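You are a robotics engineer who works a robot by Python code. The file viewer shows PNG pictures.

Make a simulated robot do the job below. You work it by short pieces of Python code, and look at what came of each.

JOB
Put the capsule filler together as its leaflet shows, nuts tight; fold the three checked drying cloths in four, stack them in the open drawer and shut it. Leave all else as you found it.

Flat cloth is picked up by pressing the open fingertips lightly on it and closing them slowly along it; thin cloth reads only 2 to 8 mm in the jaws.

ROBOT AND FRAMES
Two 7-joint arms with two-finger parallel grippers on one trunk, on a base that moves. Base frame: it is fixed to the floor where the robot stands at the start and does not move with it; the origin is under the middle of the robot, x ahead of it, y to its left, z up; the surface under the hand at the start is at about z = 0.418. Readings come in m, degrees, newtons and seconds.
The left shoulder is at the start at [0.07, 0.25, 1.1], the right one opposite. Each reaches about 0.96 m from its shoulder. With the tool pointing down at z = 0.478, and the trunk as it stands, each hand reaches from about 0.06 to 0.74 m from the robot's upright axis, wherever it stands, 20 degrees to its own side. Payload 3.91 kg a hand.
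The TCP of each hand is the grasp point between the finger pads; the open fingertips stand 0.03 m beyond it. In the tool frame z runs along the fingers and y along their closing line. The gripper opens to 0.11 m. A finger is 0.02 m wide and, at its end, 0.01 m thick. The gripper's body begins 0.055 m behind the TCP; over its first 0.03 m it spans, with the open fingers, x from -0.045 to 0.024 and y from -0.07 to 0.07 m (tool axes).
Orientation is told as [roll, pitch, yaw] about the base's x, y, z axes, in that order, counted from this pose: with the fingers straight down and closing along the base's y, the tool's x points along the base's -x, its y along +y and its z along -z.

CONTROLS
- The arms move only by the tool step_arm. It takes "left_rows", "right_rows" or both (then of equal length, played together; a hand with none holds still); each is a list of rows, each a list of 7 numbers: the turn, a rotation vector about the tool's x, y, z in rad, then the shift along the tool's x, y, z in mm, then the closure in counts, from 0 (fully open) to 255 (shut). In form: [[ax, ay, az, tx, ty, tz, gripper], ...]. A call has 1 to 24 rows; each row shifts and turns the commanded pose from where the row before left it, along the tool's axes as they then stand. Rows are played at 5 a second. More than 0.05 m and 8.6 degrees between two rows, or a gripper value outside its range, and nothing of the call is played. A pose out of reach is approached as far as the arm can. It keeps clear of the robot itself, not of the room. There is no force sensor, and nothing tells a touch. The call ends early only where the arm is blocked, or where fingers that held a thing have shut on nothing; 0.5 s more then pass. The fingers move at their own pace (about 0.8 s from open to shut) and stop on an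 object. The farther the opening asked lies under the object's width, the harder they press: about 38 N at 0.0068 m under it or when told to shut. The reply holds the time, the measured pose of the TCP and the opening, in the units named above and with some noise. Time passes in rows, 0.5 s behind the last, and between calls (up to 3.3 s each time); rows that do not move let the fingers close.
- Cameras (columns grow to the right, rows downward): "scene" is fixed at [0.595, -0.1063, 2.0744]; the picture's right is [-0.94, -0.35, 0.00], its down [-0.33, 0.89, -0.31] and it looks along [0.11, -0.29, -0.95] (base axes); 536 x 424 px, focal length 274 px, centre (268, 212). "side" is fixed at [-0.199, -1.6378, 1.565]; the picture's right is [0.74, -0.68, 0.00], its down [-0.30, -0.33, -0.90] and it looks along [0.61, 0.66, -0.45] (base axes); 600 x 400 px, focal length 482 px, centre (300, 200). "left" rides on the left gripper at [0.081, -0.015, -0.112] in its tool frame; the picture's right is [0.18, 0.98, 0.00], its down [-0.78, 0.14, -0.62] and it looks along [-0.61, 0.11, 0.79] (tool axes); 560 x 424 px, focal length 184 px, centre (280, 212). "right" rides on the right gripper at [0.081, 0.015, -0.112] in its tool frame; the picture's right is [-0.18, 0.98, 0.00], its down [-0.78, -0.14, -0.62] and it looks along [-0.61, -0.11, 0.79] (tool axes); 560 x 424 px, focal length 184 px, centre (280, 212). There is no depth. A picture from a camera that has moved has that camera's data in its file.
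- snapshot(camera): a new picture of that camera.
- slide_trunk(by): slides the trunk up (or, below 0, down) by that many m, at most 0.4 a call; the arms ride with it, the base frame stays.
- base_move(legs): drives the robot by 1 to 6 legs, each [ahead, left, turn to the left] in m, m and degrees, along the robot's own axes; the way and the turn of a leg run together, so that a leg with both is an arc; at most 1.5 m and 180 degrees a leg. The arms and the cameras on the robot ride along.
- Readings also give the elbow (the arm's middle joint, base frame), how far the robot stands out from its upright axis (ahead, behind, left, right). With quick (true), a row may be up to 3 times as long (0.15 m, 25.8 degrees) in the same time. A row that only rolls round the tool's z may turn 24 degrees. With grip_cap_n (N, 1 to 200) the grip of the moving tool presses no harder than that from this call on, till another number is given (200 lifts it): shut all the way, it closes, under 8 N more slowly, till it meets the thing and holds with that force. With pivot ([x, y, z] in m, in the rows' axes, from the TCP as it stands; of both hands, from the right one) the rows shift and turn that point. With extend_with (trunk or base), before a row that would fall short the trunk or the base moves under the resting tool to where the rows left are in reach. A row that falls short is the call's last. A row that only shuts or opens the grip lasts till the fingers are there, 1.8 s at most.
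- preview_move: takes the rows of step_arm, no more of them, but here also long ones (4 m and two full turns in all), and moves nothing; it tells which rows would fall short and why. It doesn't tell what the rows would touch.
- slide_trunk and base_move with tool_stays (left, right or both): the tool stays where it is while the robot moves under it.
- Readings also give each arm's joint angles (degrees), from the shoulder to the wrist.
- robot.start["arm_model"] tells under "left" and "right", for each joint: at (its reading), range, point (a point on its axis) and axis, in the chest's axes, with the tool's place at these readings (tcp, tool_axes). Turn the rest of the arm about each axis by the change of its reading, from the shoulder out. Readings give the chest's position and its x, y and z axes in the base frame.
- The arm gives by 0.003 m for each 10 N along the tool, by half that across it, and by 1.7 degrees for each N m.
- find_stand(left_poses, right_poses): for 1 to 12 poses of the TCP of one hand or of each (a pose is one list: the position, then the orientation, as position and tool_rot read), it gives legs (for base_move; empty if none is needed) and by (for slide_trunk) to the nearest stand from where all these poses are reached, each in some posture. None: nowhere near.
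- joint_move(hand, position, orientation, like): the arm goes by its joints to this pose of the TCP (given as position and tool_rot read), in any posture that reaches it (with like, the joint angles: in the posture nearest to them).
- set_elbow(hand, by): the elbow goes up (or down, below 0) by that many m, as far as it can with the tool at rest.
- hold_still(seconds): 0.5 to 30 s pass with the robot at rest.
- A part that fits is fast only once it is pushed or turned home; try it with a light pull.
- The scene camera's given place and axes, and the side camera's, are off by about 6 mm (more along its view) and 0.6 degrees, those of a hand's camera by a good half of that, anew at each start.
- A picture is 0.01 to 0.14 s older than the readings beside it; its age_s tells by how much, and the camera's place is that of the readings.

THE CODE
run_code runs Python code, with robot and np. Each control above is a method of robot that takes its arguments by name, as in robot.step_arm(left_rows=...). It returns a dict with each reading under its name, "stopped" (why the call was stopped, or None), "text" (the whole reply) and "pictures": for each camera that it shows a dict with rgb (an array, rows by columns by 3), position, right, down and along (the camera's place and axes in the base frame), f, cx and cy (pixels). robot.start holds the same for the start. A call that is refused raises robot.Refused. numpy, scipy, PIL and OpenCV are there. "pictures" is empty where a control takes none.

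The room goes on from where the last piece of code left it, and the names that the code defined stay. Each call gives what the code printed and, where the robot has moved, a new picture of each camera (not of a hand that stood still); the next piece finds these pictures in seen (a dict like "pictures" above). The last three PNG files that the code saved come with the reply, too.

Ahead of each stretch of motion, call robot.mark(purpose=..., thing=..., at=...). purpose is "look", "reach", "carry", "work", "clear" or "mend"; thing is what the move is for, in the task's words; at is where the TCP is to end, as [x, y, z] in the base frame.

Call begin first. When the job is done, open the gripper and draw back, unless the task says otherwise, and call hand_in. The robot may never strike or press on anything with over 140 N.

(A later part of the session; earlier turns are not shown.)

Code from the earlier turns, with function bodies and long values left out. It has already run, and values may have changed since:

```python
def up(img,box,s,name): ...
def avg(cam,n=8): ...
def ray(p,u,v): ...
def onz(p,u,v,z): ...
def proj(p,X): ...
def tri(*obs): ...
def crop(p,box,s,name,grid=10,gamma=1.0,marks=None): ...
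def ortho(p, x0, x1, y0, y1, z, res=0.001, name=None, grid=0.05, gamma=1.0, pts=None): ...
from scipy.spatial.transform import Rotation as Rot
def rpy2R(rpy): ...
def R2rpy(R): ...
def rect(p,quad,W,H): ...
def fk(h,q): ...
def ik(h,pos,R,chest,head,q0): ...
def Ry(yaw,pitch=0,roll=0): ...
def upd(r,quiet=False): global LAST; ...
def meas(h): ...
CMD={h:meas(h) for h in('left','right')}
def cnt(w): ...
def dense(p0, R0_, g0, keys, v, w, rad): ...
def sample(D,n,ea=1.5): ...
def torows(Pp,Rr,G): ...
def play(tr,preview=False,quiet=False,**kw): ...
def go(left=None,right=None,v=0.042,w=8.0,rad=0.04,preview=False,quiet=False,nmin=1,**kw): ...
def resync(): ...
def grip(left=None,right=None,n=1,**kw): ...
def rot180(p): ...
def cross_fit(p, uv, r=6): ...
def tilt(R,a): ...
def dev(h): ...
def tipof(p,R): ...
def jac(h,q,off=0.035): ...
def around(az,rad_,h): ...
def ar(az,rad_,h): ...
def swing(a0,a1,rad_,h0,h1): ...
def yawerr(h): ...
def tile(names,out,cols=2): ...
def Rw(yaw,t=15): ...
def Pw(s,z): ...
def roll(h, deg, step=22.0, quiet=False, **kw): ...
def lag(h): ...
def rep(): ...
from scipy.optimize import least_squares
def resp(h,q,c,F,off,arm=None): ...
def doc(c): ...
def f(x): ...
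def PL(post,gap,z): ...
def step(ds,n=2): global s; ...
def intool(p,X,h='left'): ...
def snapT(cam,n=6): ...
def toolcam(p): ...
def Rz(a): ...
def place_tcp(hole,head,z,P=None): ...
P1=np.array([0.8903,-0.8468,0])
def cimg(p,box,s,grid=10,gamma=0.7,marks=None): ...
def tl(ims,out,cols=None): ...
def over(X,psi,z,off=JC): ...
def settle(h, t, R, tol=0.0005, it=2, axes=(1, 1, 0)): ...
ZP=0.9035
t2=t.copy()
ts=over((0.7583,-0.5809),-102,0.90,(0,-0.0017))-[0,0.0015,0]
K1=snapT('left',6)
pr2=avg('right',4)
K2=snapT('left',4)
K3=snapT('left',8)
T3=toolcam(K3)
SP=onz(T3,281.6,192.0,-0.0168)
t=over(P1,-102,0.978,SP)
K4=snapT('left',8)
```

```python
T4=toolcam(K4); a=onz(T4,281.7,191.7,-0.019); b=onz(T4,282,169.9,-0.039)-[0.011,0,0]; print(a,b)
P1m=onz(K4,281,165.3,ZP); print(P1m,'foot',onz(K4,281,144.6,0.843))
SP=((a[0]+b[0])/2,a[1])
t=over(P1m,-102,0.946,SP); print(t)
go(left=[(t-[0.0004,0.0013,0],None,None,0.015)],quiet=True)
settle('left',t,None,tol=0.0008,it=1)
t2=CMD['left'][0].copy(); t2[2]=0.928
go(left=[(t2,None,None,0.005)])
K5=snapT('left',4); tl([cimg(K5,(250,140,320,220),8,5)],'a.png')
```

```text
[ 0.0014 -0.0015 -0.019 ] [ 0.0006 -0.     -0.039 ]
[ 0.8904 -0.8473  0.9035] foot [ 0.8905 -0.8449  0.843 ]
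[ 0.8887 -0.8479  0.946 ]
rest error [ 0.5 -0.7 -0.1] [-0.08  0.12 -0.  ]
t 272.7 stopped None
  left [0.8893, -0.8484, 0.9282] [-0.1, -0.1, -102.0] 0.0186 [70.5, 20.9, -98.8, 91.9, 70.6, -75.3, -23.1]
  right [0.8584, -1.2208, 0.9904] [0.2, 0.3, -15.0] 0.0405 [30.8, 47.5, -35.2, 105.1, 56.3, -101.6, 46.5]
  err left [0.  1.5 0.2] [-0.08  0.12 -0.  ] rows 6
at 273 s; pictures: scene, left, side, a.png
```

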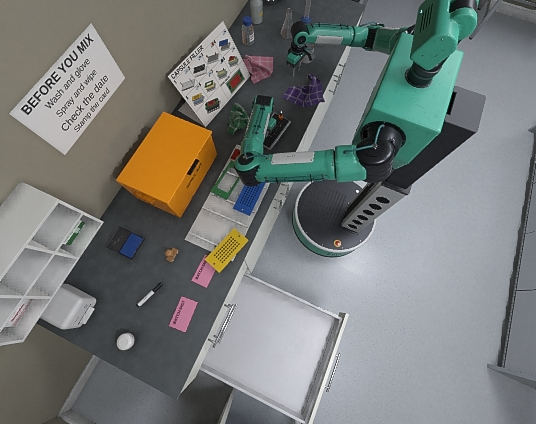

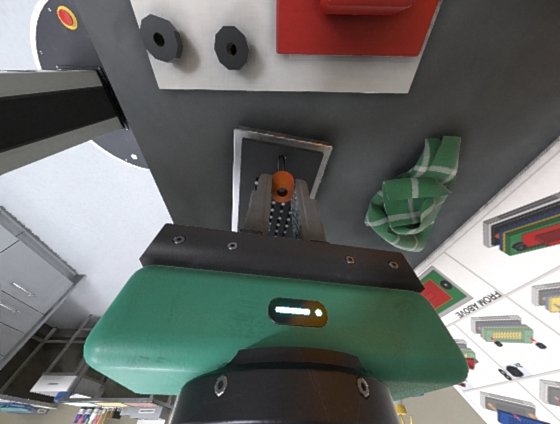

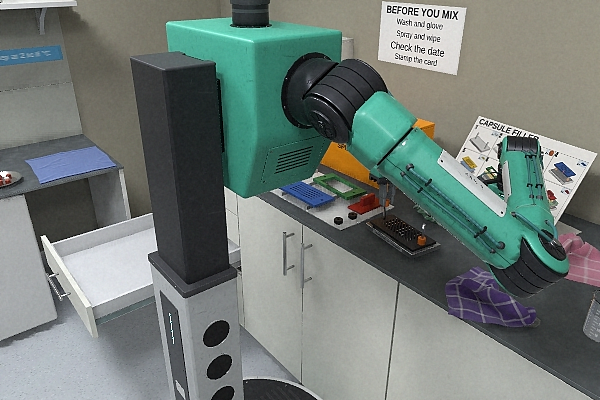

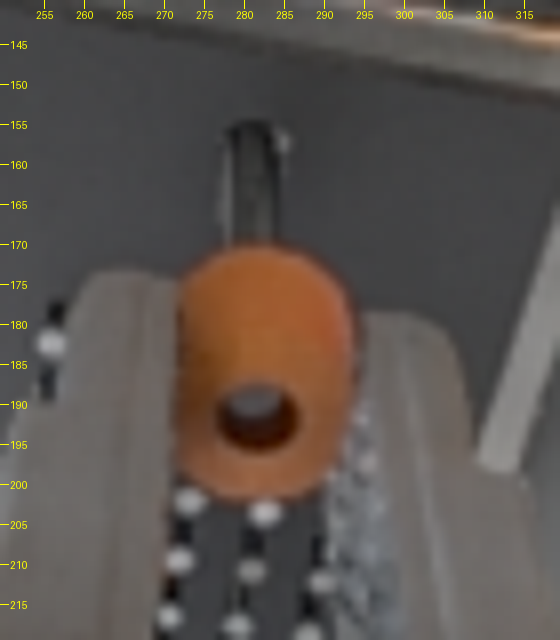

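```python
t2[2]=0.880
go(left=[(t2,None,None,0.016)],quiet=True); print(dev('left'))
grip(left=cnt(0.034))
robot.mark(purpose='reach',thing='blue plate',at=[0.8415,-0.541,0.866])
go(left=[((t2[0],t2[1],0.945),None,None,0.035),((0.865,-0.70,0.96),Ry(-98),cnt(0.08)),((0.8425,-0.55,0.945),Ry(-92.7),0),((0.8415,-0.5415,0.915),None,None,0.03)],v=0.046)
K1=snapT('left',6); crop(K1,(170,0,430,250),4.4,'a.png',grid=10,gamma=0.7)
```

```text
[0.1154 1.8888 0.1   ]
t 274.6 stopped None
  left [0.8888, -0.8488, 0.8804] [-0.1, 0.0, -102.0] 0.0345 [67.3, 19.3, -101.0, 87.3, 68.3, -71.4, -24.4]
  right [0.8583, -1.221, 0.9904] [0.2, 0.3, -15.0] 0.0405 [30.9, 47.6, -35.1, 105.1, 56.4, -101.7, 46.5]
t 278.0 stopped None
  left [0.8422, -0.5404, 0.9139] [0.0, -0.1, -92.9] 0.1089 [69.4, 61.9, -103.3, 109.6, 68.5, -64.2, -35.2]
  right [0.8582, -1.2198, 0.9906] [0.1, 0.3, -15.0] 0.0405 [30.9, 47.5, -35.2, 105.0, 56.3, -101.7, 46.5]
  err left [ 0.7  1.1 -1.1] [-0.1  0.  -0.2] rows 11
at 278 s; pictures: scene, left, side, a.png
```

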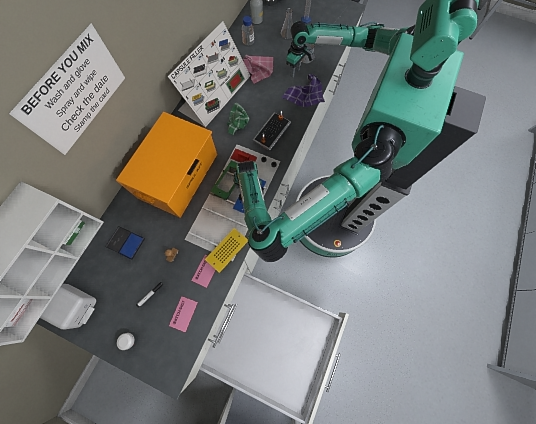

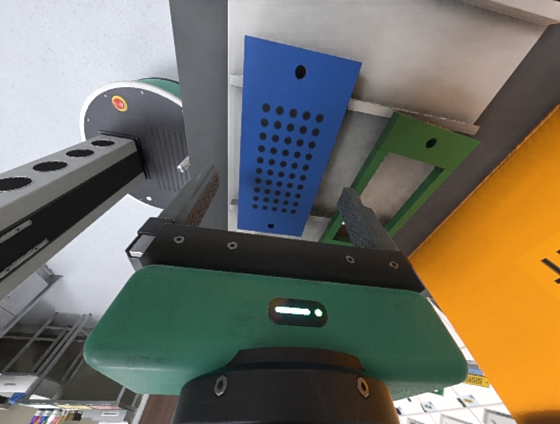

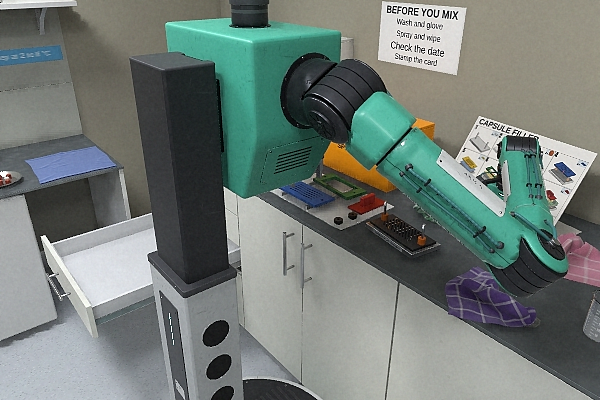

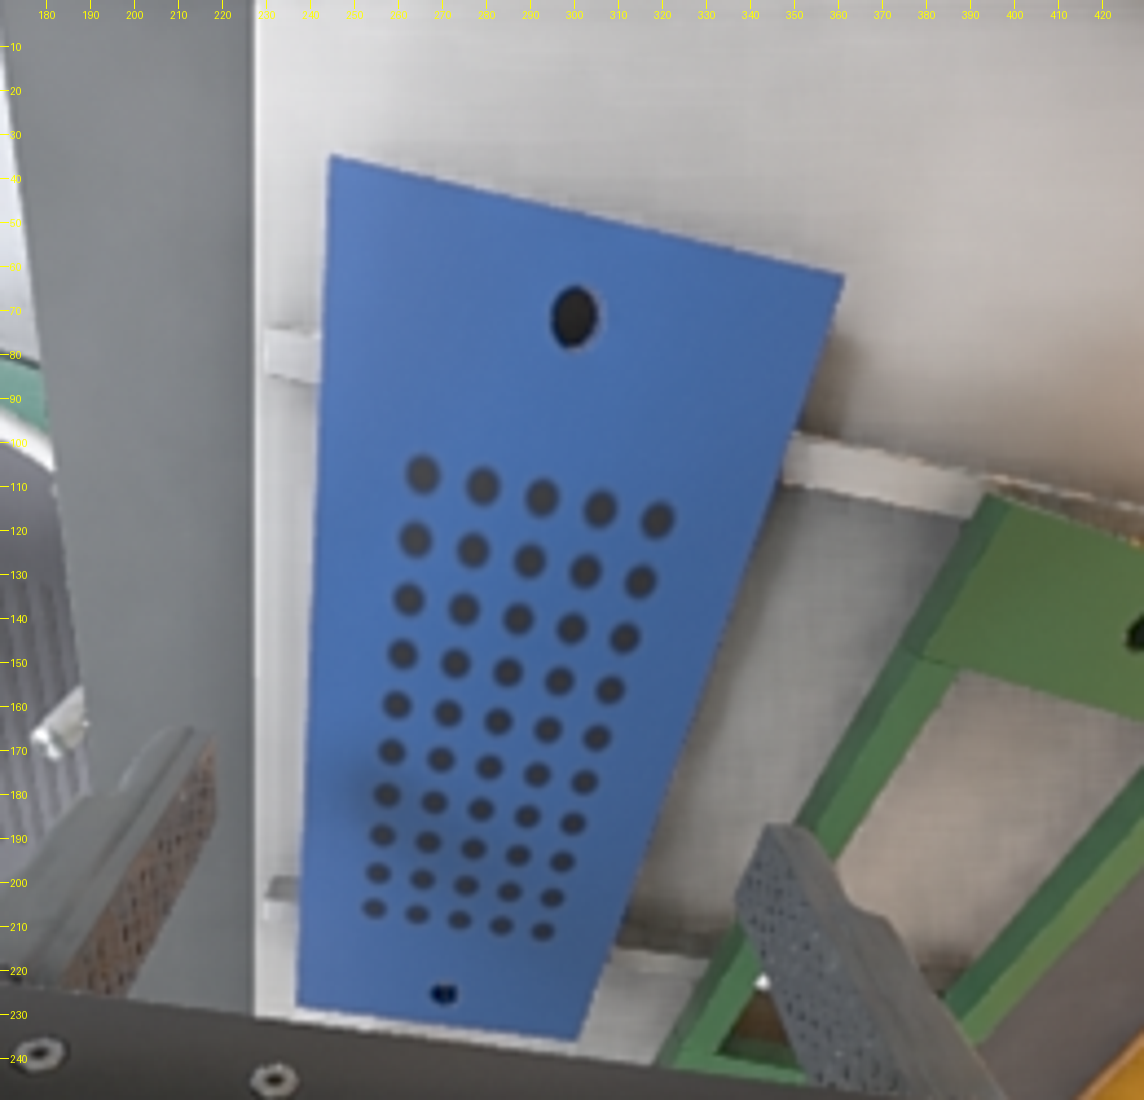

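```python
def plate(p,h1,h2,sp=0.167):
    zs=np.arange(0.83,0.87,0.0002); z=zs[np.argmin([abs(np.linalg.norm(onz(p,*h1,z)-onz(p,*h2,z))-sp) for z in zs])]
    a=onz(p,*h1,z); b=onz(p,*h2,z); yw=np.degrees(np.arctan2((b-a)[1],(b-a)[0])); print('z',z.round(4),a,b,'yaw',yw.round(2)); return (a+b)/2,yw
c,yw=plate(K1,(300.6,71.7),(270.4,225.3))
print('width',np.linalg.norm(onz(K1,244.5,34.6,c[2])-onz(K1,361.7,62.2,c[2])),'green edge',onz(K1,397,113,0.852),onz(K1,355,190,0.852))
t=over(c,yw,c[2]+0.020,(0,-0.0017))-[0.0005,0.001,0]; print(t)
go(left=[(t,Ry(yw-0.15),cnt(0.106),0.02)],quiet=True)
K2=snapT('left',4)
grip(left=cnt(0.075),n=2)
K3=snapT('left',6); T3=toolcam(K3)
tl([cimg(K3,(200,0,420,250),3,10),cimg(K3,(290,50,330,90),18,5,0.5)],'a.png')
```

```text
z 0.8434 [ 0.8482 -0.4588  0.8434] [ 0.8402 -0.6255  0.8434] yaw -92.77
width 0.09005082830201368 green edge [ 0.9341 -0.4757  0.852 ] [ 0.9274 -0.5532  0.852 ]
[ 0.842  -0.5431  0.8634]
t 280.3 stopped None
  left [0.8423, -0.542, 0.8627] [-0.1, -0.1, -93.0] 0.0894 [64.6, 58.5, -104.1, 104.1, 65.5, -59.6, -35.0]
  right [0.8582, -1.2199, 0.9906] [0.1, 0.3, -15.0] 0.0405 [30.9, 47.5, -35.2, 105.0, 56.3, -101.7, 46.5]
at 280 s; pictures: scene, left, side, a.png
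```

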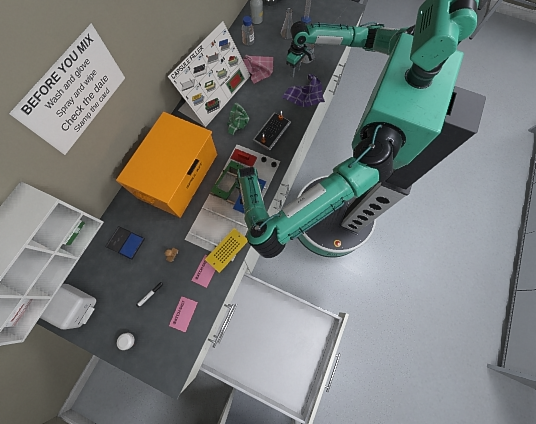

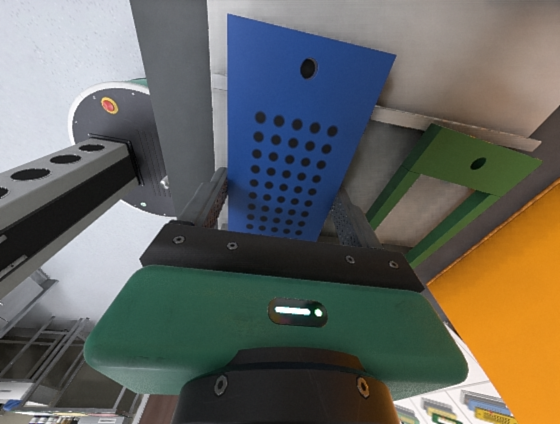

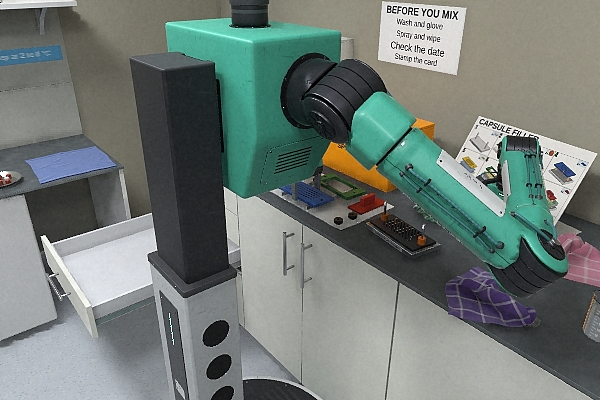

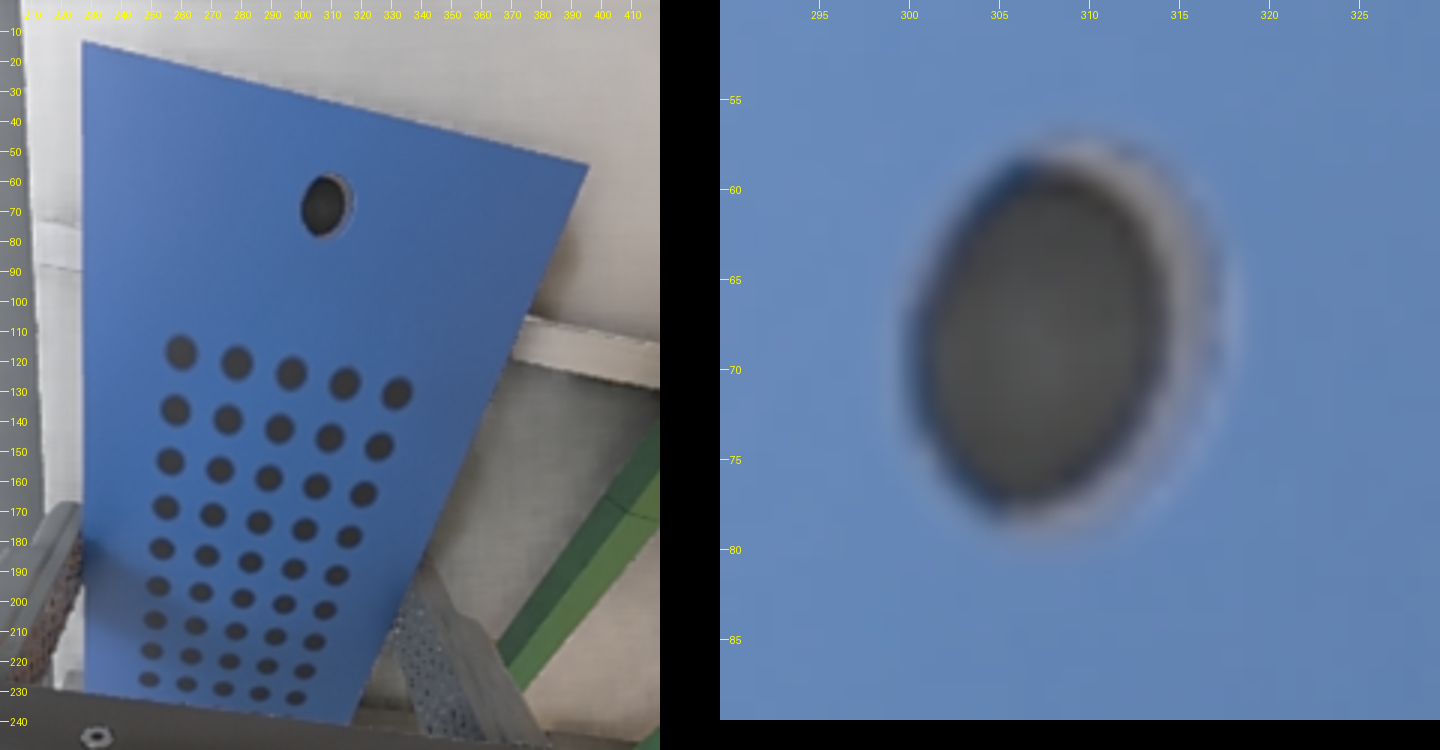

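```python
def inhand(T,h,a,b,z):
    H=onz(T,*h,z); A=onz(T,*a,z); B=onz(T,*b,z); hd=np.degrees(np.arctan2((A-B)[1],(A-B)[0])); print('hole',H,'head',hd.round(2)); return H,hd
H,hd=inhand(T3,(308.9,68.0),(308.9,68.0),(274.5,228.7),-0.0185)
print(np.linalg.norm(onz(T3,225.8,12.8,-0.0185)-onz(T3,395.6,54.4,-0.0185)))
P1=np.array([0.8903,-0.8470,0]); BYAW=-101.6
t,R=place_tcp(H,hd,0.940); t[1]-=0.0008; print(t,R2rpy(R))
robot.mark(purpose='carry',thing='blue plate',at=[t[0],t[1],0.89])
go(left=[((0.842,-0.547,0.93),None,None,0.03),((0.85,-0.66,0.962),None,None),((t[0]-0.002,t[1]+0.03,0.962),R,None),(t,R,None,0.02)],v=0.046)
K4=snapT('left',8); pr=avg('right',8)
tl([cimg(K4,(285,45,335,95),13,5,0.6),cimg(pr,(480,25,560,105),8,10,marks=[(504.5,61.5)])],'a.png')
```

```text
hole [ 0.0844 -0.0015 -0.0185] head 0.34
0.09049045102816297
[ 0.8714 -0.9301  0.94  ] [   0.        0.     -101.9352]
t 284.2 stopped None
  left [0.8712, -0.9281, 0.9406] [-0.1, -0.3, -101.9] 0.0894 [71.3, 10.9, -98.6, 87.4, 71.7, -77.2, -18.0]
  right [0.8582, -1.221, 0.9905] [0.2, 0.3, -15.0] 0.0405 [30.8, 47.5, -35.1, 105.2, 56.3, -101.7, 46.6]
  err left [-0.2  2.   0.6] [-0.27  0.16  0.03] rows 14
at 284 s; pictures: scene, left, side, a.png
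```

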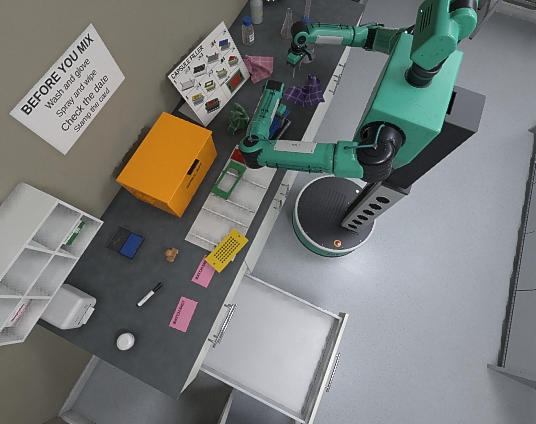

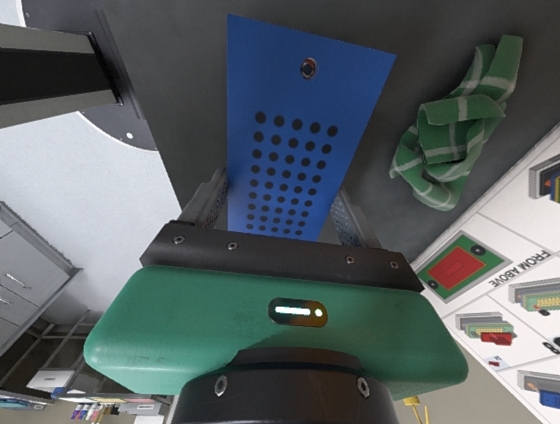

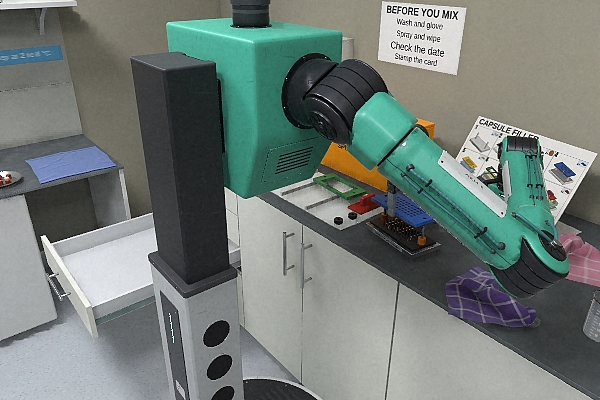

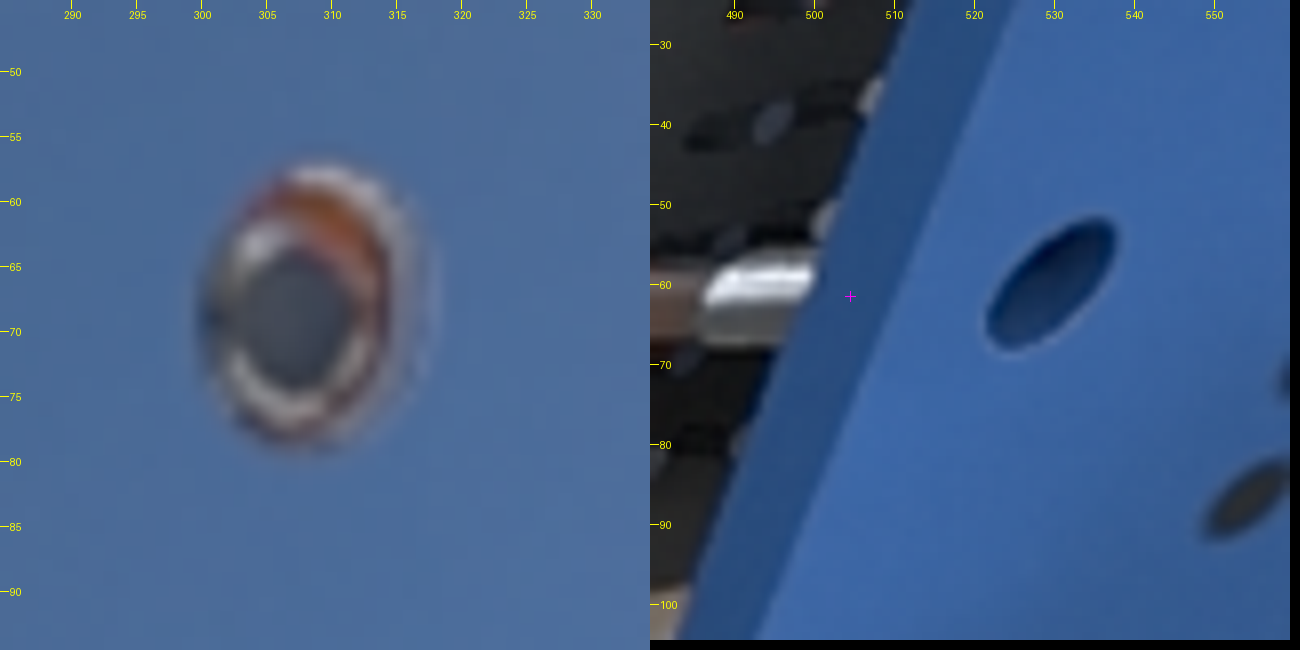

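```python
def offs(K,pr,hole,post,far,zh,post2=(504.5,61.5)):
    zt=K['tool'][0][2]+zh
    n=onz(K,*post,ZP)-onz(K,*hole,zt); f=onz(pr,*post2,ZP)-onz(pr,*far,zt)
    axv=Rz(BYAW)@[1,0,0]; lat=Rz(BYAW)@[0,1,0]
    print('post-hole near',(n*1000).round(1),'lat',(n@lat*1000).round(1),'far',(f*1000).round(1),'lat',(f@lat*1000).round(1),'post1',onz(K,*post,ZP))
    return n,n@lat,f@lat
n,nl,fl=offs(K4,pr,(308.9,68.0),(307,69.2),(529.6,60),-0.0185)
```

```text
post-hole near [  1.1  -0.7 -18.6] lat 1.2 far [ -0.   -0.8 -18.6] lat 0.1 post1 [ 0.8912 -0.8467  0.9035]
at 284 s; pictures: none, as the robot has not moved
```

```python
t=CMD['left'][0]+[0.0006,-0.0006,0]; t[2]=0.936; R=Rz(-0.3)@CMD['left'][1]; t2=t.copy(); t2[2]=0.918
go(left=[(t,R,None,0.005),(t2,R,None,0.006)],rad=0.002)
if dev('left')[2]<2:
    t2[2]=0.889; go(left=[(t2,R,None,0.01)])
K5=snapT('left',4); pr=avg('right',4)
tl([cimg(K5,(285,45,335,95),13,5,0.6),cimg(pr,(420,0,560,130),5,10)],'a.png')
```

```text
t 285.6 stopped None
  left [0.8721, -0.9292, 0.9177] [-0.2, -0.2, -102.4] 0.0894 [69.4, 10.1, -99.4, 85.0, 70.4, -75.7, -19.5]
  right [0.8582, -1.2211, 0.9905] [0.2, 0.3, -15.0] 0.0405 [30.8, 47.5, -35.1, 105.2, 56.3, -101.7, 46.6]
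  err left [ 0.1  1.5 -0.3] [-0.15  0.24 -0.17] rows 6
t 286.9 stopped None
  left [0.8722, -0.9294, 0.8892] [-0.2, -0.2, -102.4] 0.0894 [67.2, 9.3, -100.3, 82.1, 68.7, -73.6, -20.6]
  right [0.8582, -1.221, 0.9905] [0.2, 0.3, -15.0] 0.0405 [30.8, 47.5, -35.1, 105.2, 56.3, -101.7, 46.6]
  err left [0.2 1.3 0.2] [-0.15  0.24 -0.17] rows 5
at 287 s; pictures: scene, left, side, a.png
```

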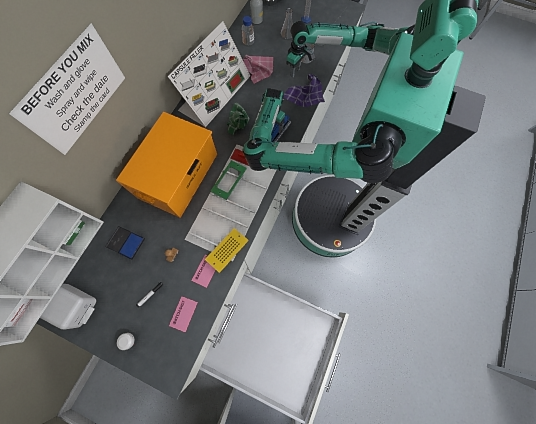

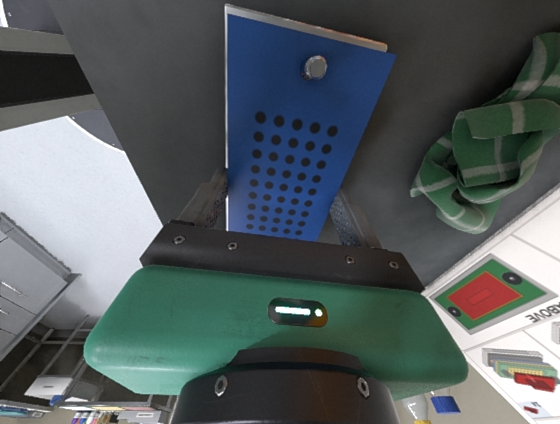

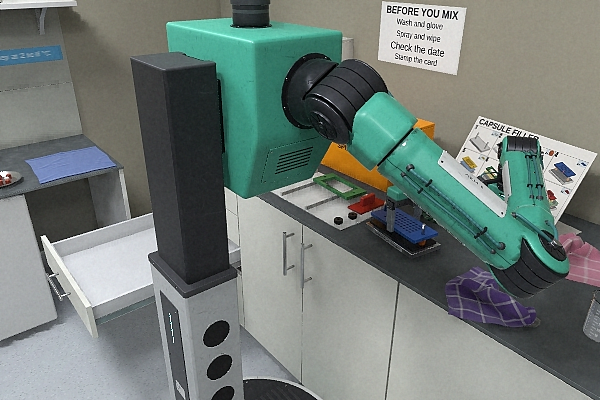

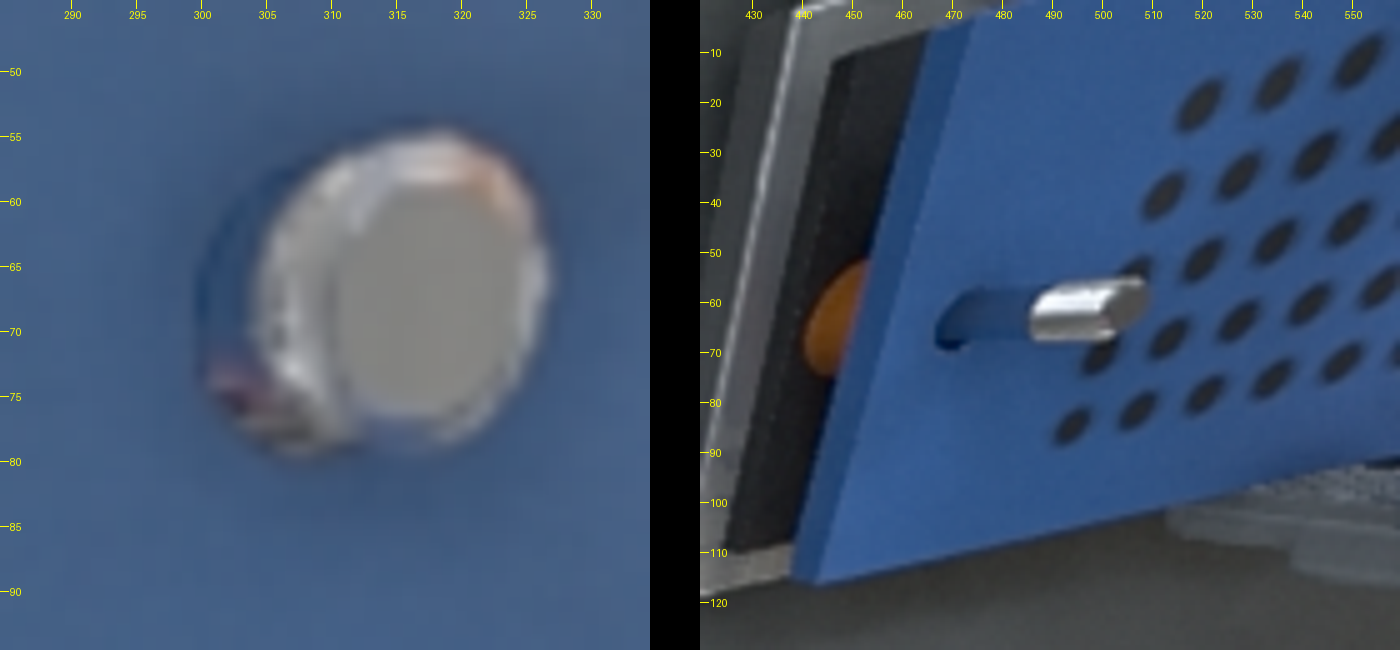

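```python
t2[2]=0.887; go(left=[(t2,R,None)],quiet=True); print(dev('left'))
grip(left=0)
robot.mark(purpose='reach',thing='yellow plate',at=[0.84,-0.257,0.866])
go(left=[((t2[0],t2[1],0.95),None,None,0.035),((0.85,-0.60,0.975),Ry(-105),0),((0.838,-0.262,0.965),Ry(-110),0)],v=0.048)
K1=snapT('left',6); crop(K1,(170,0,430,250),4.4,'a.png',grid=10,gamma=0.9)
pd=avg('side',8); crop(pd,(250,150,450,260),6,'b.png',grid=20,gamma=0.9)
```

```text
[0.3333 1.102  0.9   ]
t 288.0 stopped None
  left [0.8726, -0.9293, 0.8869] [-0.1, 0.0, -102.4] 0.1101 [67.0, 9.2, -100.4, 81.7, 68.6, -73.5, -20.7]
  right [0.8582, -1.221, 0.9905] [0.2, 0.3, -15.0] 0.0405 [30.9, 47.5, -35.2, 105.1, 56.3, -101.7, 46.6]
t 292.6 stopped None
  left [0.838, -0.2602, 0.9635] [-0.2, -0.1, -110.1] 0.1101 [73.5, 84.6, -101.7, 92.5, 87.0, -62.0, -97.4]
  right [0.8581, -1.2193, 0.9911] [0.1, 0.3, -15.0] 0.0405 [30.9, 47.4, -35.2, 104.8, 56.3, -101.6, 46.4]
  err left [ 0.   1.8 -1.5] [-0.03  0.22 -0.1 ] rows 17
at 293 s; pictures: scene, left, side, a.png, b.png
```

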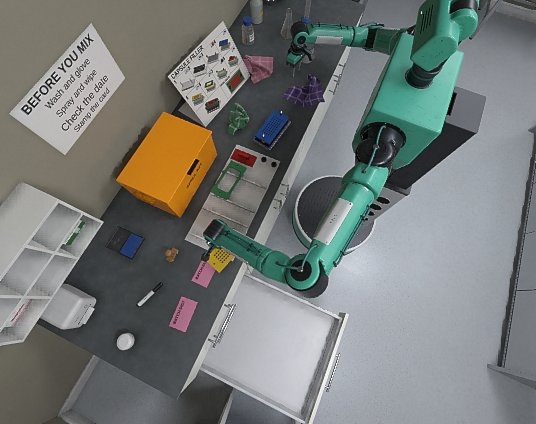

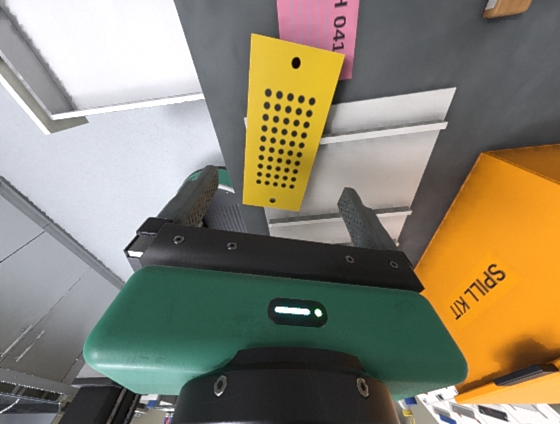

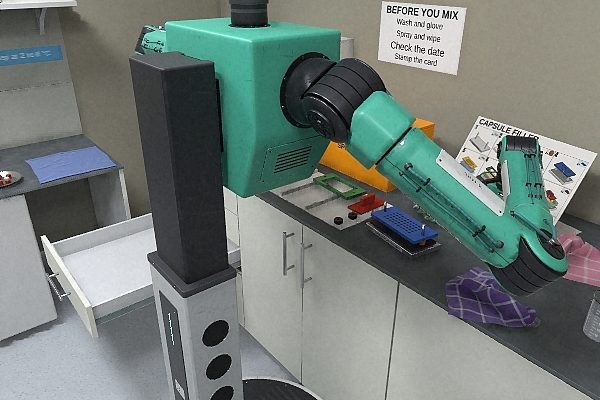

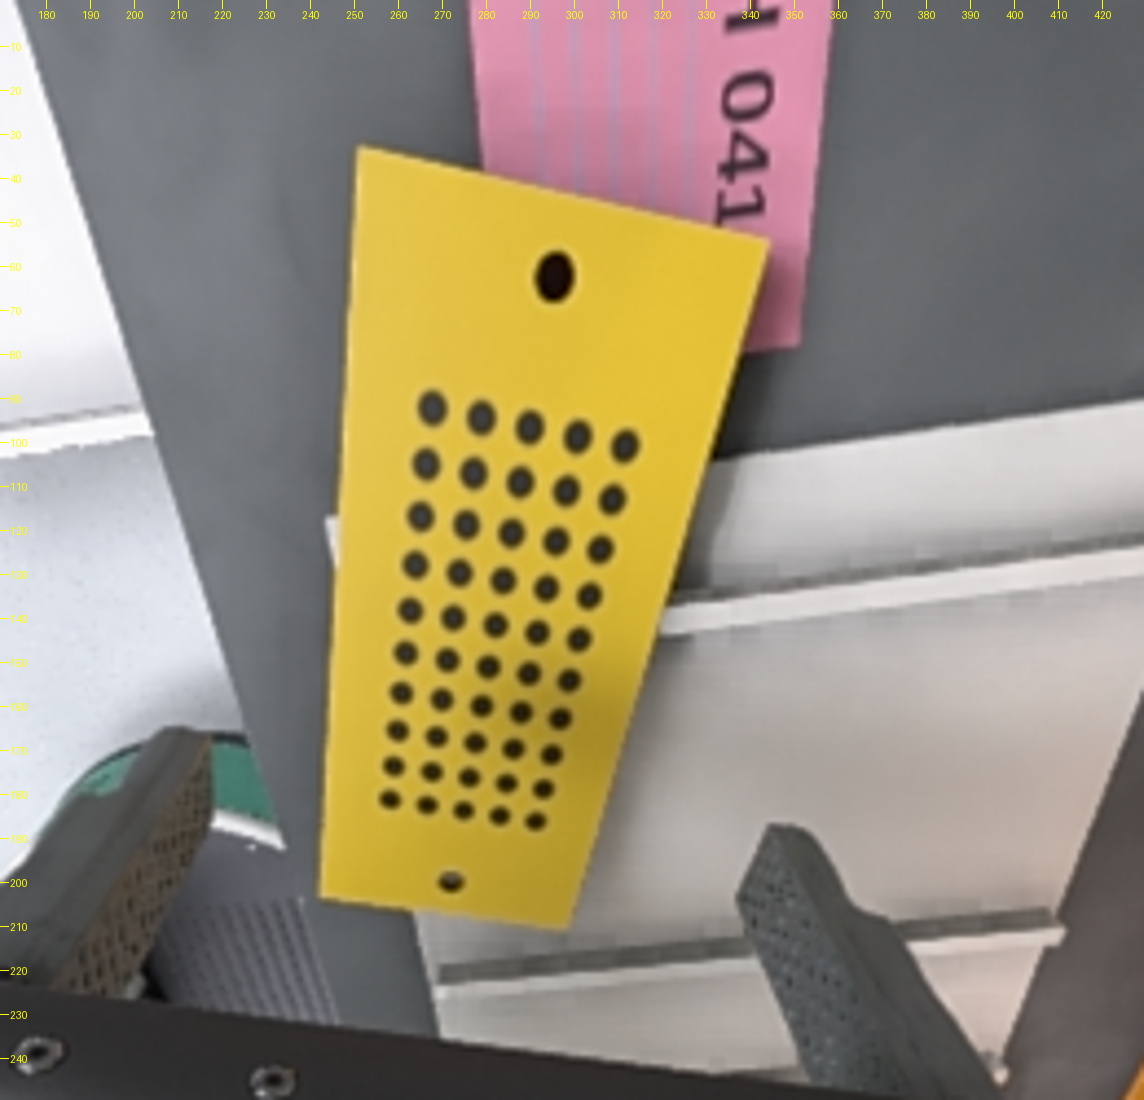

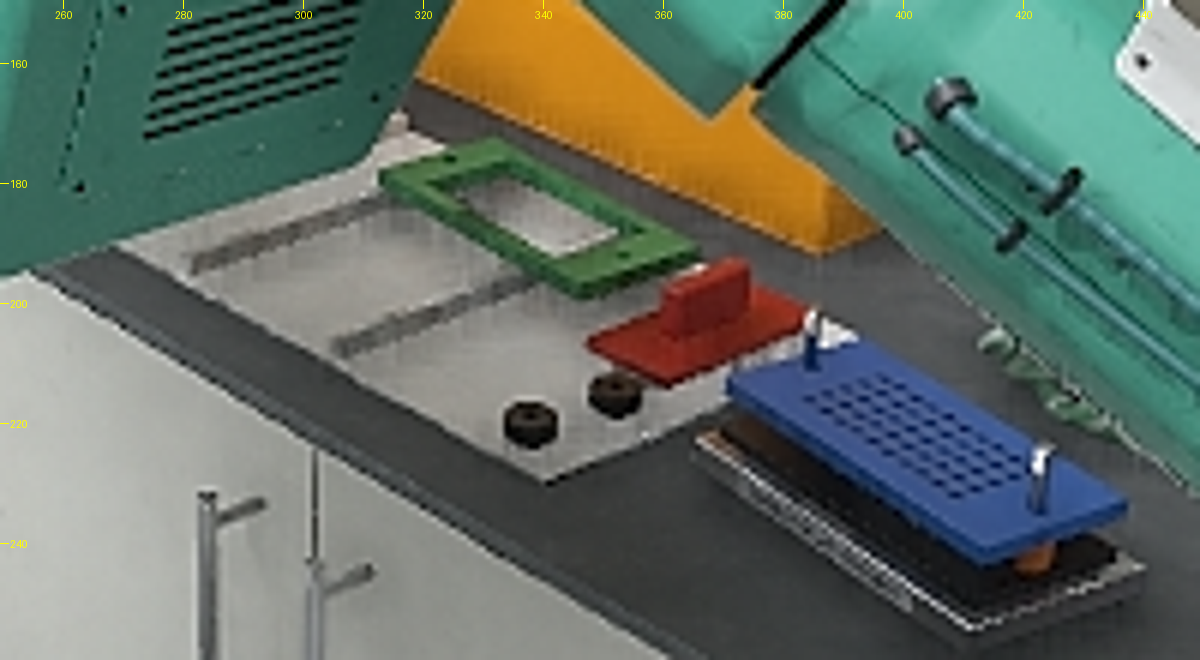

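```python
def pnp(p,model,uv,x0):
    model=np.array(model,float); uv=np.array(uv,float)
    def f(x):
        Rm=Rz(x[3])@Rot.from_euler('yx',x[4:6],degrees=True).as_matrix()
        return np.array([proj(p,x[:3]+Rm@m) for m in model]).ravel()-uv.ravel()
    r=least_squares(f,x0,x_scale=[.001]*3+[1]*3); return r.x,np.abs(r.fun).max()
M=[(-.0975,-.045,0),(-.0975,.045,0),(.0975,.045,0),(.0975,-.045,0),(-.0835,0,0),(.0835,0,0)]
print(pnp(K1,M,[(250.7,32.6),(344.3,53.8),(298.8,210.7),(242,203.3),(295.7,62.1),(272,199.8)],[0.84,-0.256,0.84,-110,0,0]))
c,yw=plate(K1,(295.7,62.1),(272,199.8))
print('rail',onz(K1,322,139.5,0.832),onz(K1,425,127.5,0.832),onz(K1,245,122,0.832))
ortho(K1,0.72,0.98,-0.40,-0.12,0.838,0.0003,'a.png',grid=0.02,gamma=0.9)
```

```text
(array([   0.8401,   -0.2559,    0.842 , -109.3359,    0.1324,   -0.3267]), np.float64(0.3617290716211983))
z 0.8418 [ 0.8679 -0.177   0.8418] [ 0.8124 -0.3344  0.8418] yaw -109.44
rail [ 0.8928 -0.2596  0.832 ] [ 1.0187 -0.2666  0.832 ] [ 0.8008 -0.2227  0.832 ]
at 293 s; pictures: a.png
```

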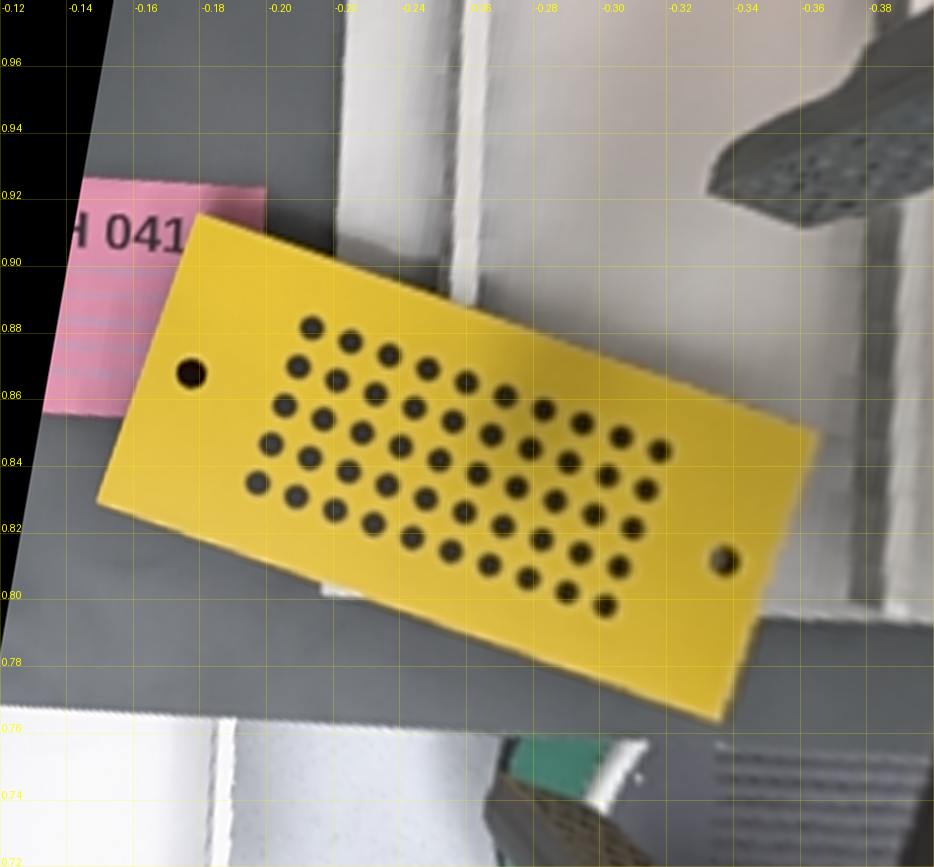

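```python
yw=-109.4; cc=c+Rz(yw)@[0.002,0,0]
t=over(cc,yw,0.868,(0,-0.0017))-[0.0,0.001,0]; print(t)
go(left=[(t+[0,0,0.03],Ry(yw-0.2),None),(t,None,cnt(0.106),0.02)],quiet=True); print(dev('left'))
grip(left=cnt(0.075),n=3)
K3=snapT('left',6); T3=toolcam(K3)
tl([cimg(K3,(200,0,420,250),3,10,0.9),cimg(K3,(290,45,330,85),18,5,0.9)],'a.png')
```

```text
[ 0.8379 -0.258   0.868 ]
[ 0.3266  0.6138 -2.2   ]
t 295.5 stopped None
  left [0.8381, -0.2567, 0.8659] [0.0, -0.2, -109.6] 0.0894 [65.8, 76.7, -106.9, 82.7, 89.4, -49.1, -98.7]
  right [0.8581, -1.2194, 0.9911] [0.1, 0.3, -15.0] 0.0405 [30.8, 47.4, -35.2, 104.8, 56.2, -101.5, 46.4]
at 296 s; pictures: scene, left, side, a.png
```

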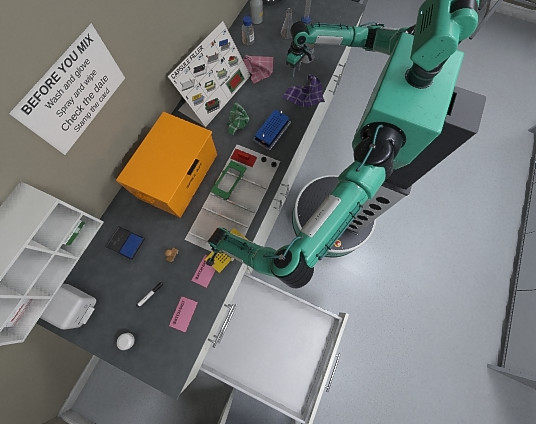

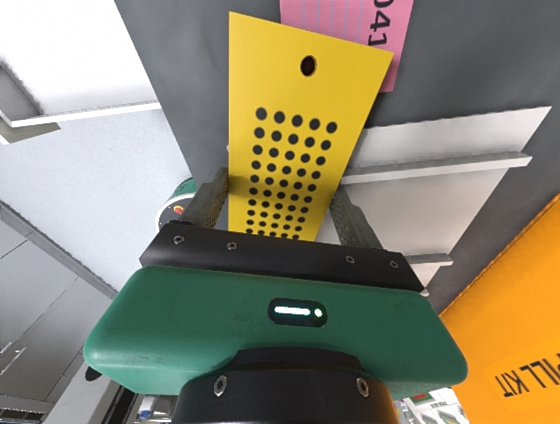

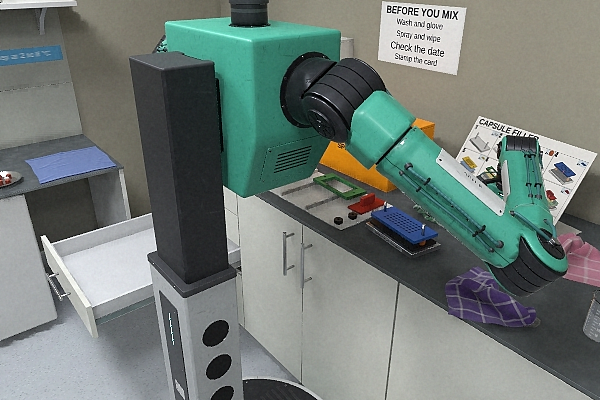

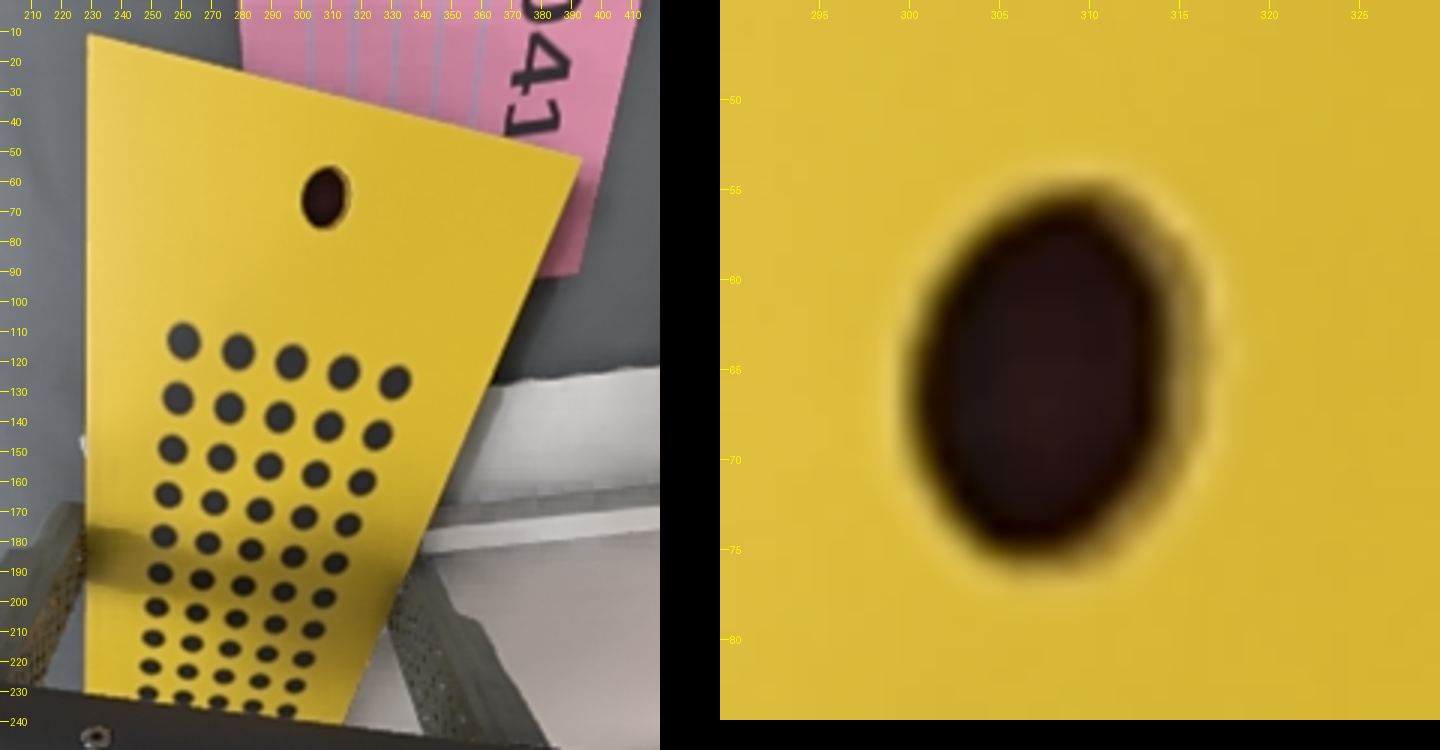

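```python
for z in (-0.020,-0.022,-0.024): print(z,np.linalg.norm(onz(T3,228.2,10.7,z)-onz(T3,393.2,51.7,z)))
H,hd=inhand(T3,(308.3,65.4),(308.3,65.4),(274.5,225),-0.022)
P1=np.array([0.8911,-0.8468,0]); BYAW=-101.9
t,R=place_tcp(H,hd,0.943); t[1]-=0.0014; print(t,R2rpy(R))
robot.mark(purpose='carry',thing='yellow plate',at=[t[0],t[1],0.898])
go(left=[((0.838,-0.26,0.93),None,None,0.025),((0.842,-0.38,0.968),None,None),((t[0]-0.002,t[1]+0.03,0.965),R,None),(t,R,None,0.02)],v=0.046)
K4=snapT('left',8); pr=avg('right',8)
tl([cimg(K4,(285,45,335,95),13,5,0.8),cimg(pr,(480,25,560,105),8,10,marks=[(504.5,61.5)])],'a.png')
```

```text
-0.02 0.08869169105454662
-0.022 0.09002655132848372
-0.024 0.09136141160242081
hole [ 0.0856 -0.0012 -0.022 ] head 0.29
[ 0.8718 -0.9316  0.943 ] [   0.        0.     -102.1854]
t 300.5 stopped None
  left [0.8725, -0.93, 0.9426] [0.1, -0.2, -102.1] 0.0894 [71.1, 10.7, -98.3, 87.1, 71.4, -77.5, -18.4]
  right [0.8584, -1.2212, 0.9903] [0.2, 0.3, -15.0] 0.0405 [30.8, 47.5, -35.2, 105.1, 56.3, -101.6, 46.5]
  err left [ 0.7  1.6 -0.4] [-0.22 -0.06  0.09] rows 20
at 301 s; pictures: scene, left, side, a.png
```

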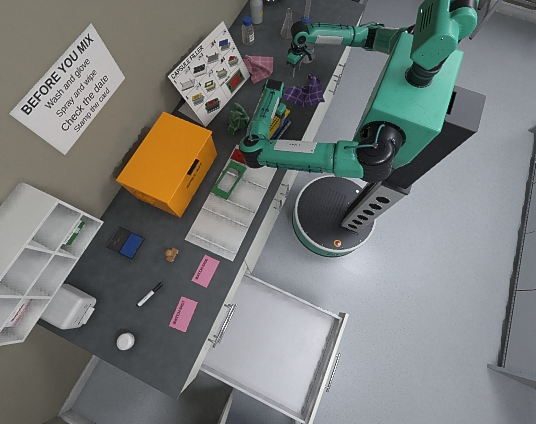

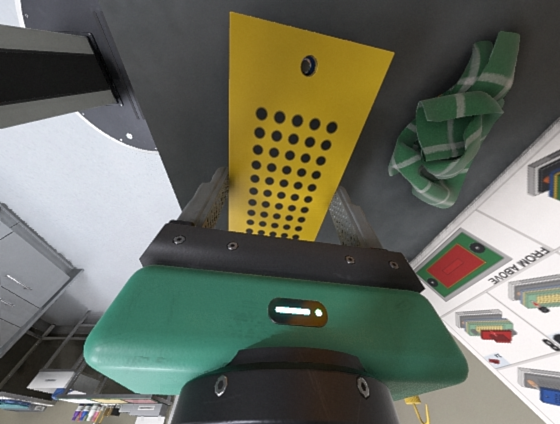

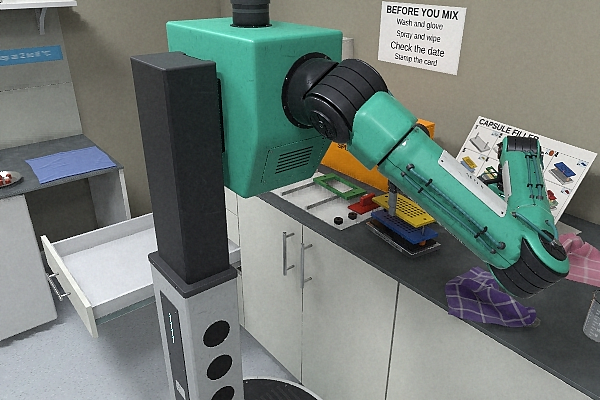

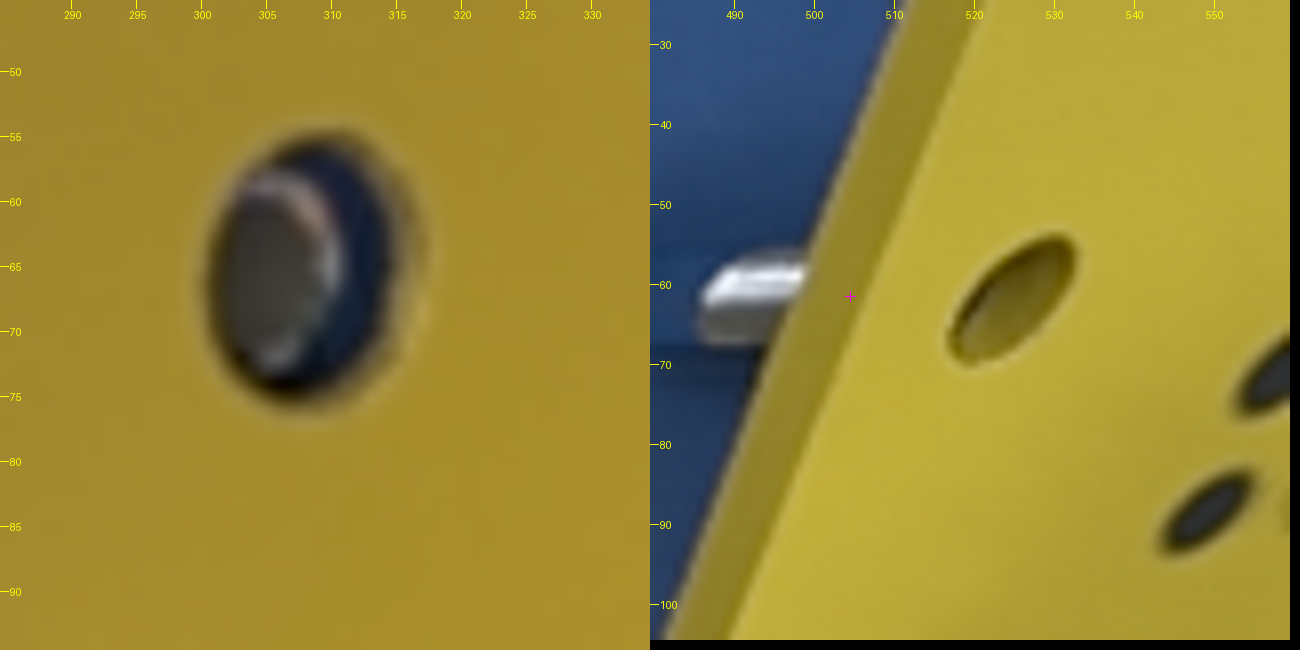

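```python
n,nl,fl=offs(K4,pr,(308.5,65.3),(304.5,65.3),(524.8,61.9),-0.022)
axv=Rz(BYAW)@[1,0,0]; lat=Rz(BYAW)@[0,1,0]
t=CMD['left'][0]+lat*(nl+fl)/2+axv*(n@axv); t[2]=0.937; R=Rz(np.degrees((fl-nl)/0.167))@CMD['left'][1]; t2=t.copy(); t2[2]=0.922
go(left=[(t,R,None,0.005),(t2,R,None,0.006)],rad=0.002)
if dev('left')[2]<2:
    t2[2]=0.8965; go(left=[(t2,R,None,0.01)])
K5=snapT('left',4); pr=avg('right',4)
tl([cimg(K5,(285,45,335,95),13,5,0.8),cimg(pr,(420,0,560,130),5,10)],'a.png')
```

```text
post-hole near [ -0.5   0.1 -17.1] lat -0.5 far [ -0.5   0.7 -17.1] lat -0.6 post1 [ 0.8913 -0.8467  0.9035]
t 302.0 stopped None
  left [0.8714, -0.9298, 0.9213] [0.0, -0.2, -102.1] 0.0894 [70.2, 10.1, -100.0, 85.5, 70.8, -75.4, -18.6]
  right [0.8584, -1.2211, 0.9904] [0.2, 0.3, -15.0] 0.0405 [30.8, 47.5, -35.2, 105.1, 56.3, -101.7, 46.6]
  err left [ 0.1  1.7 -0.7] [-0.2   0.04  0.12] rows 6
t 303.3 stopped None
  left [0.8718, -0.9305, 0.9026] [0.0, 0.5, -102.2] 0.0894 [68.7, 9.0, -100.7, 82.9, 69.8, -74.6, -19.6]
  right [0.8574, -1.2206, 0.9907] [0.2, 0.3, -15.0] 0.0405 [30.8, 47.5, -35.2, 105.0, 56.3, -101.7, 46.5]
  err left [0.5 1.  6.1] [ 0.49 -0.11  0.02] rows 5
at 303 s; pictures: scene, left, side, a.png
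```

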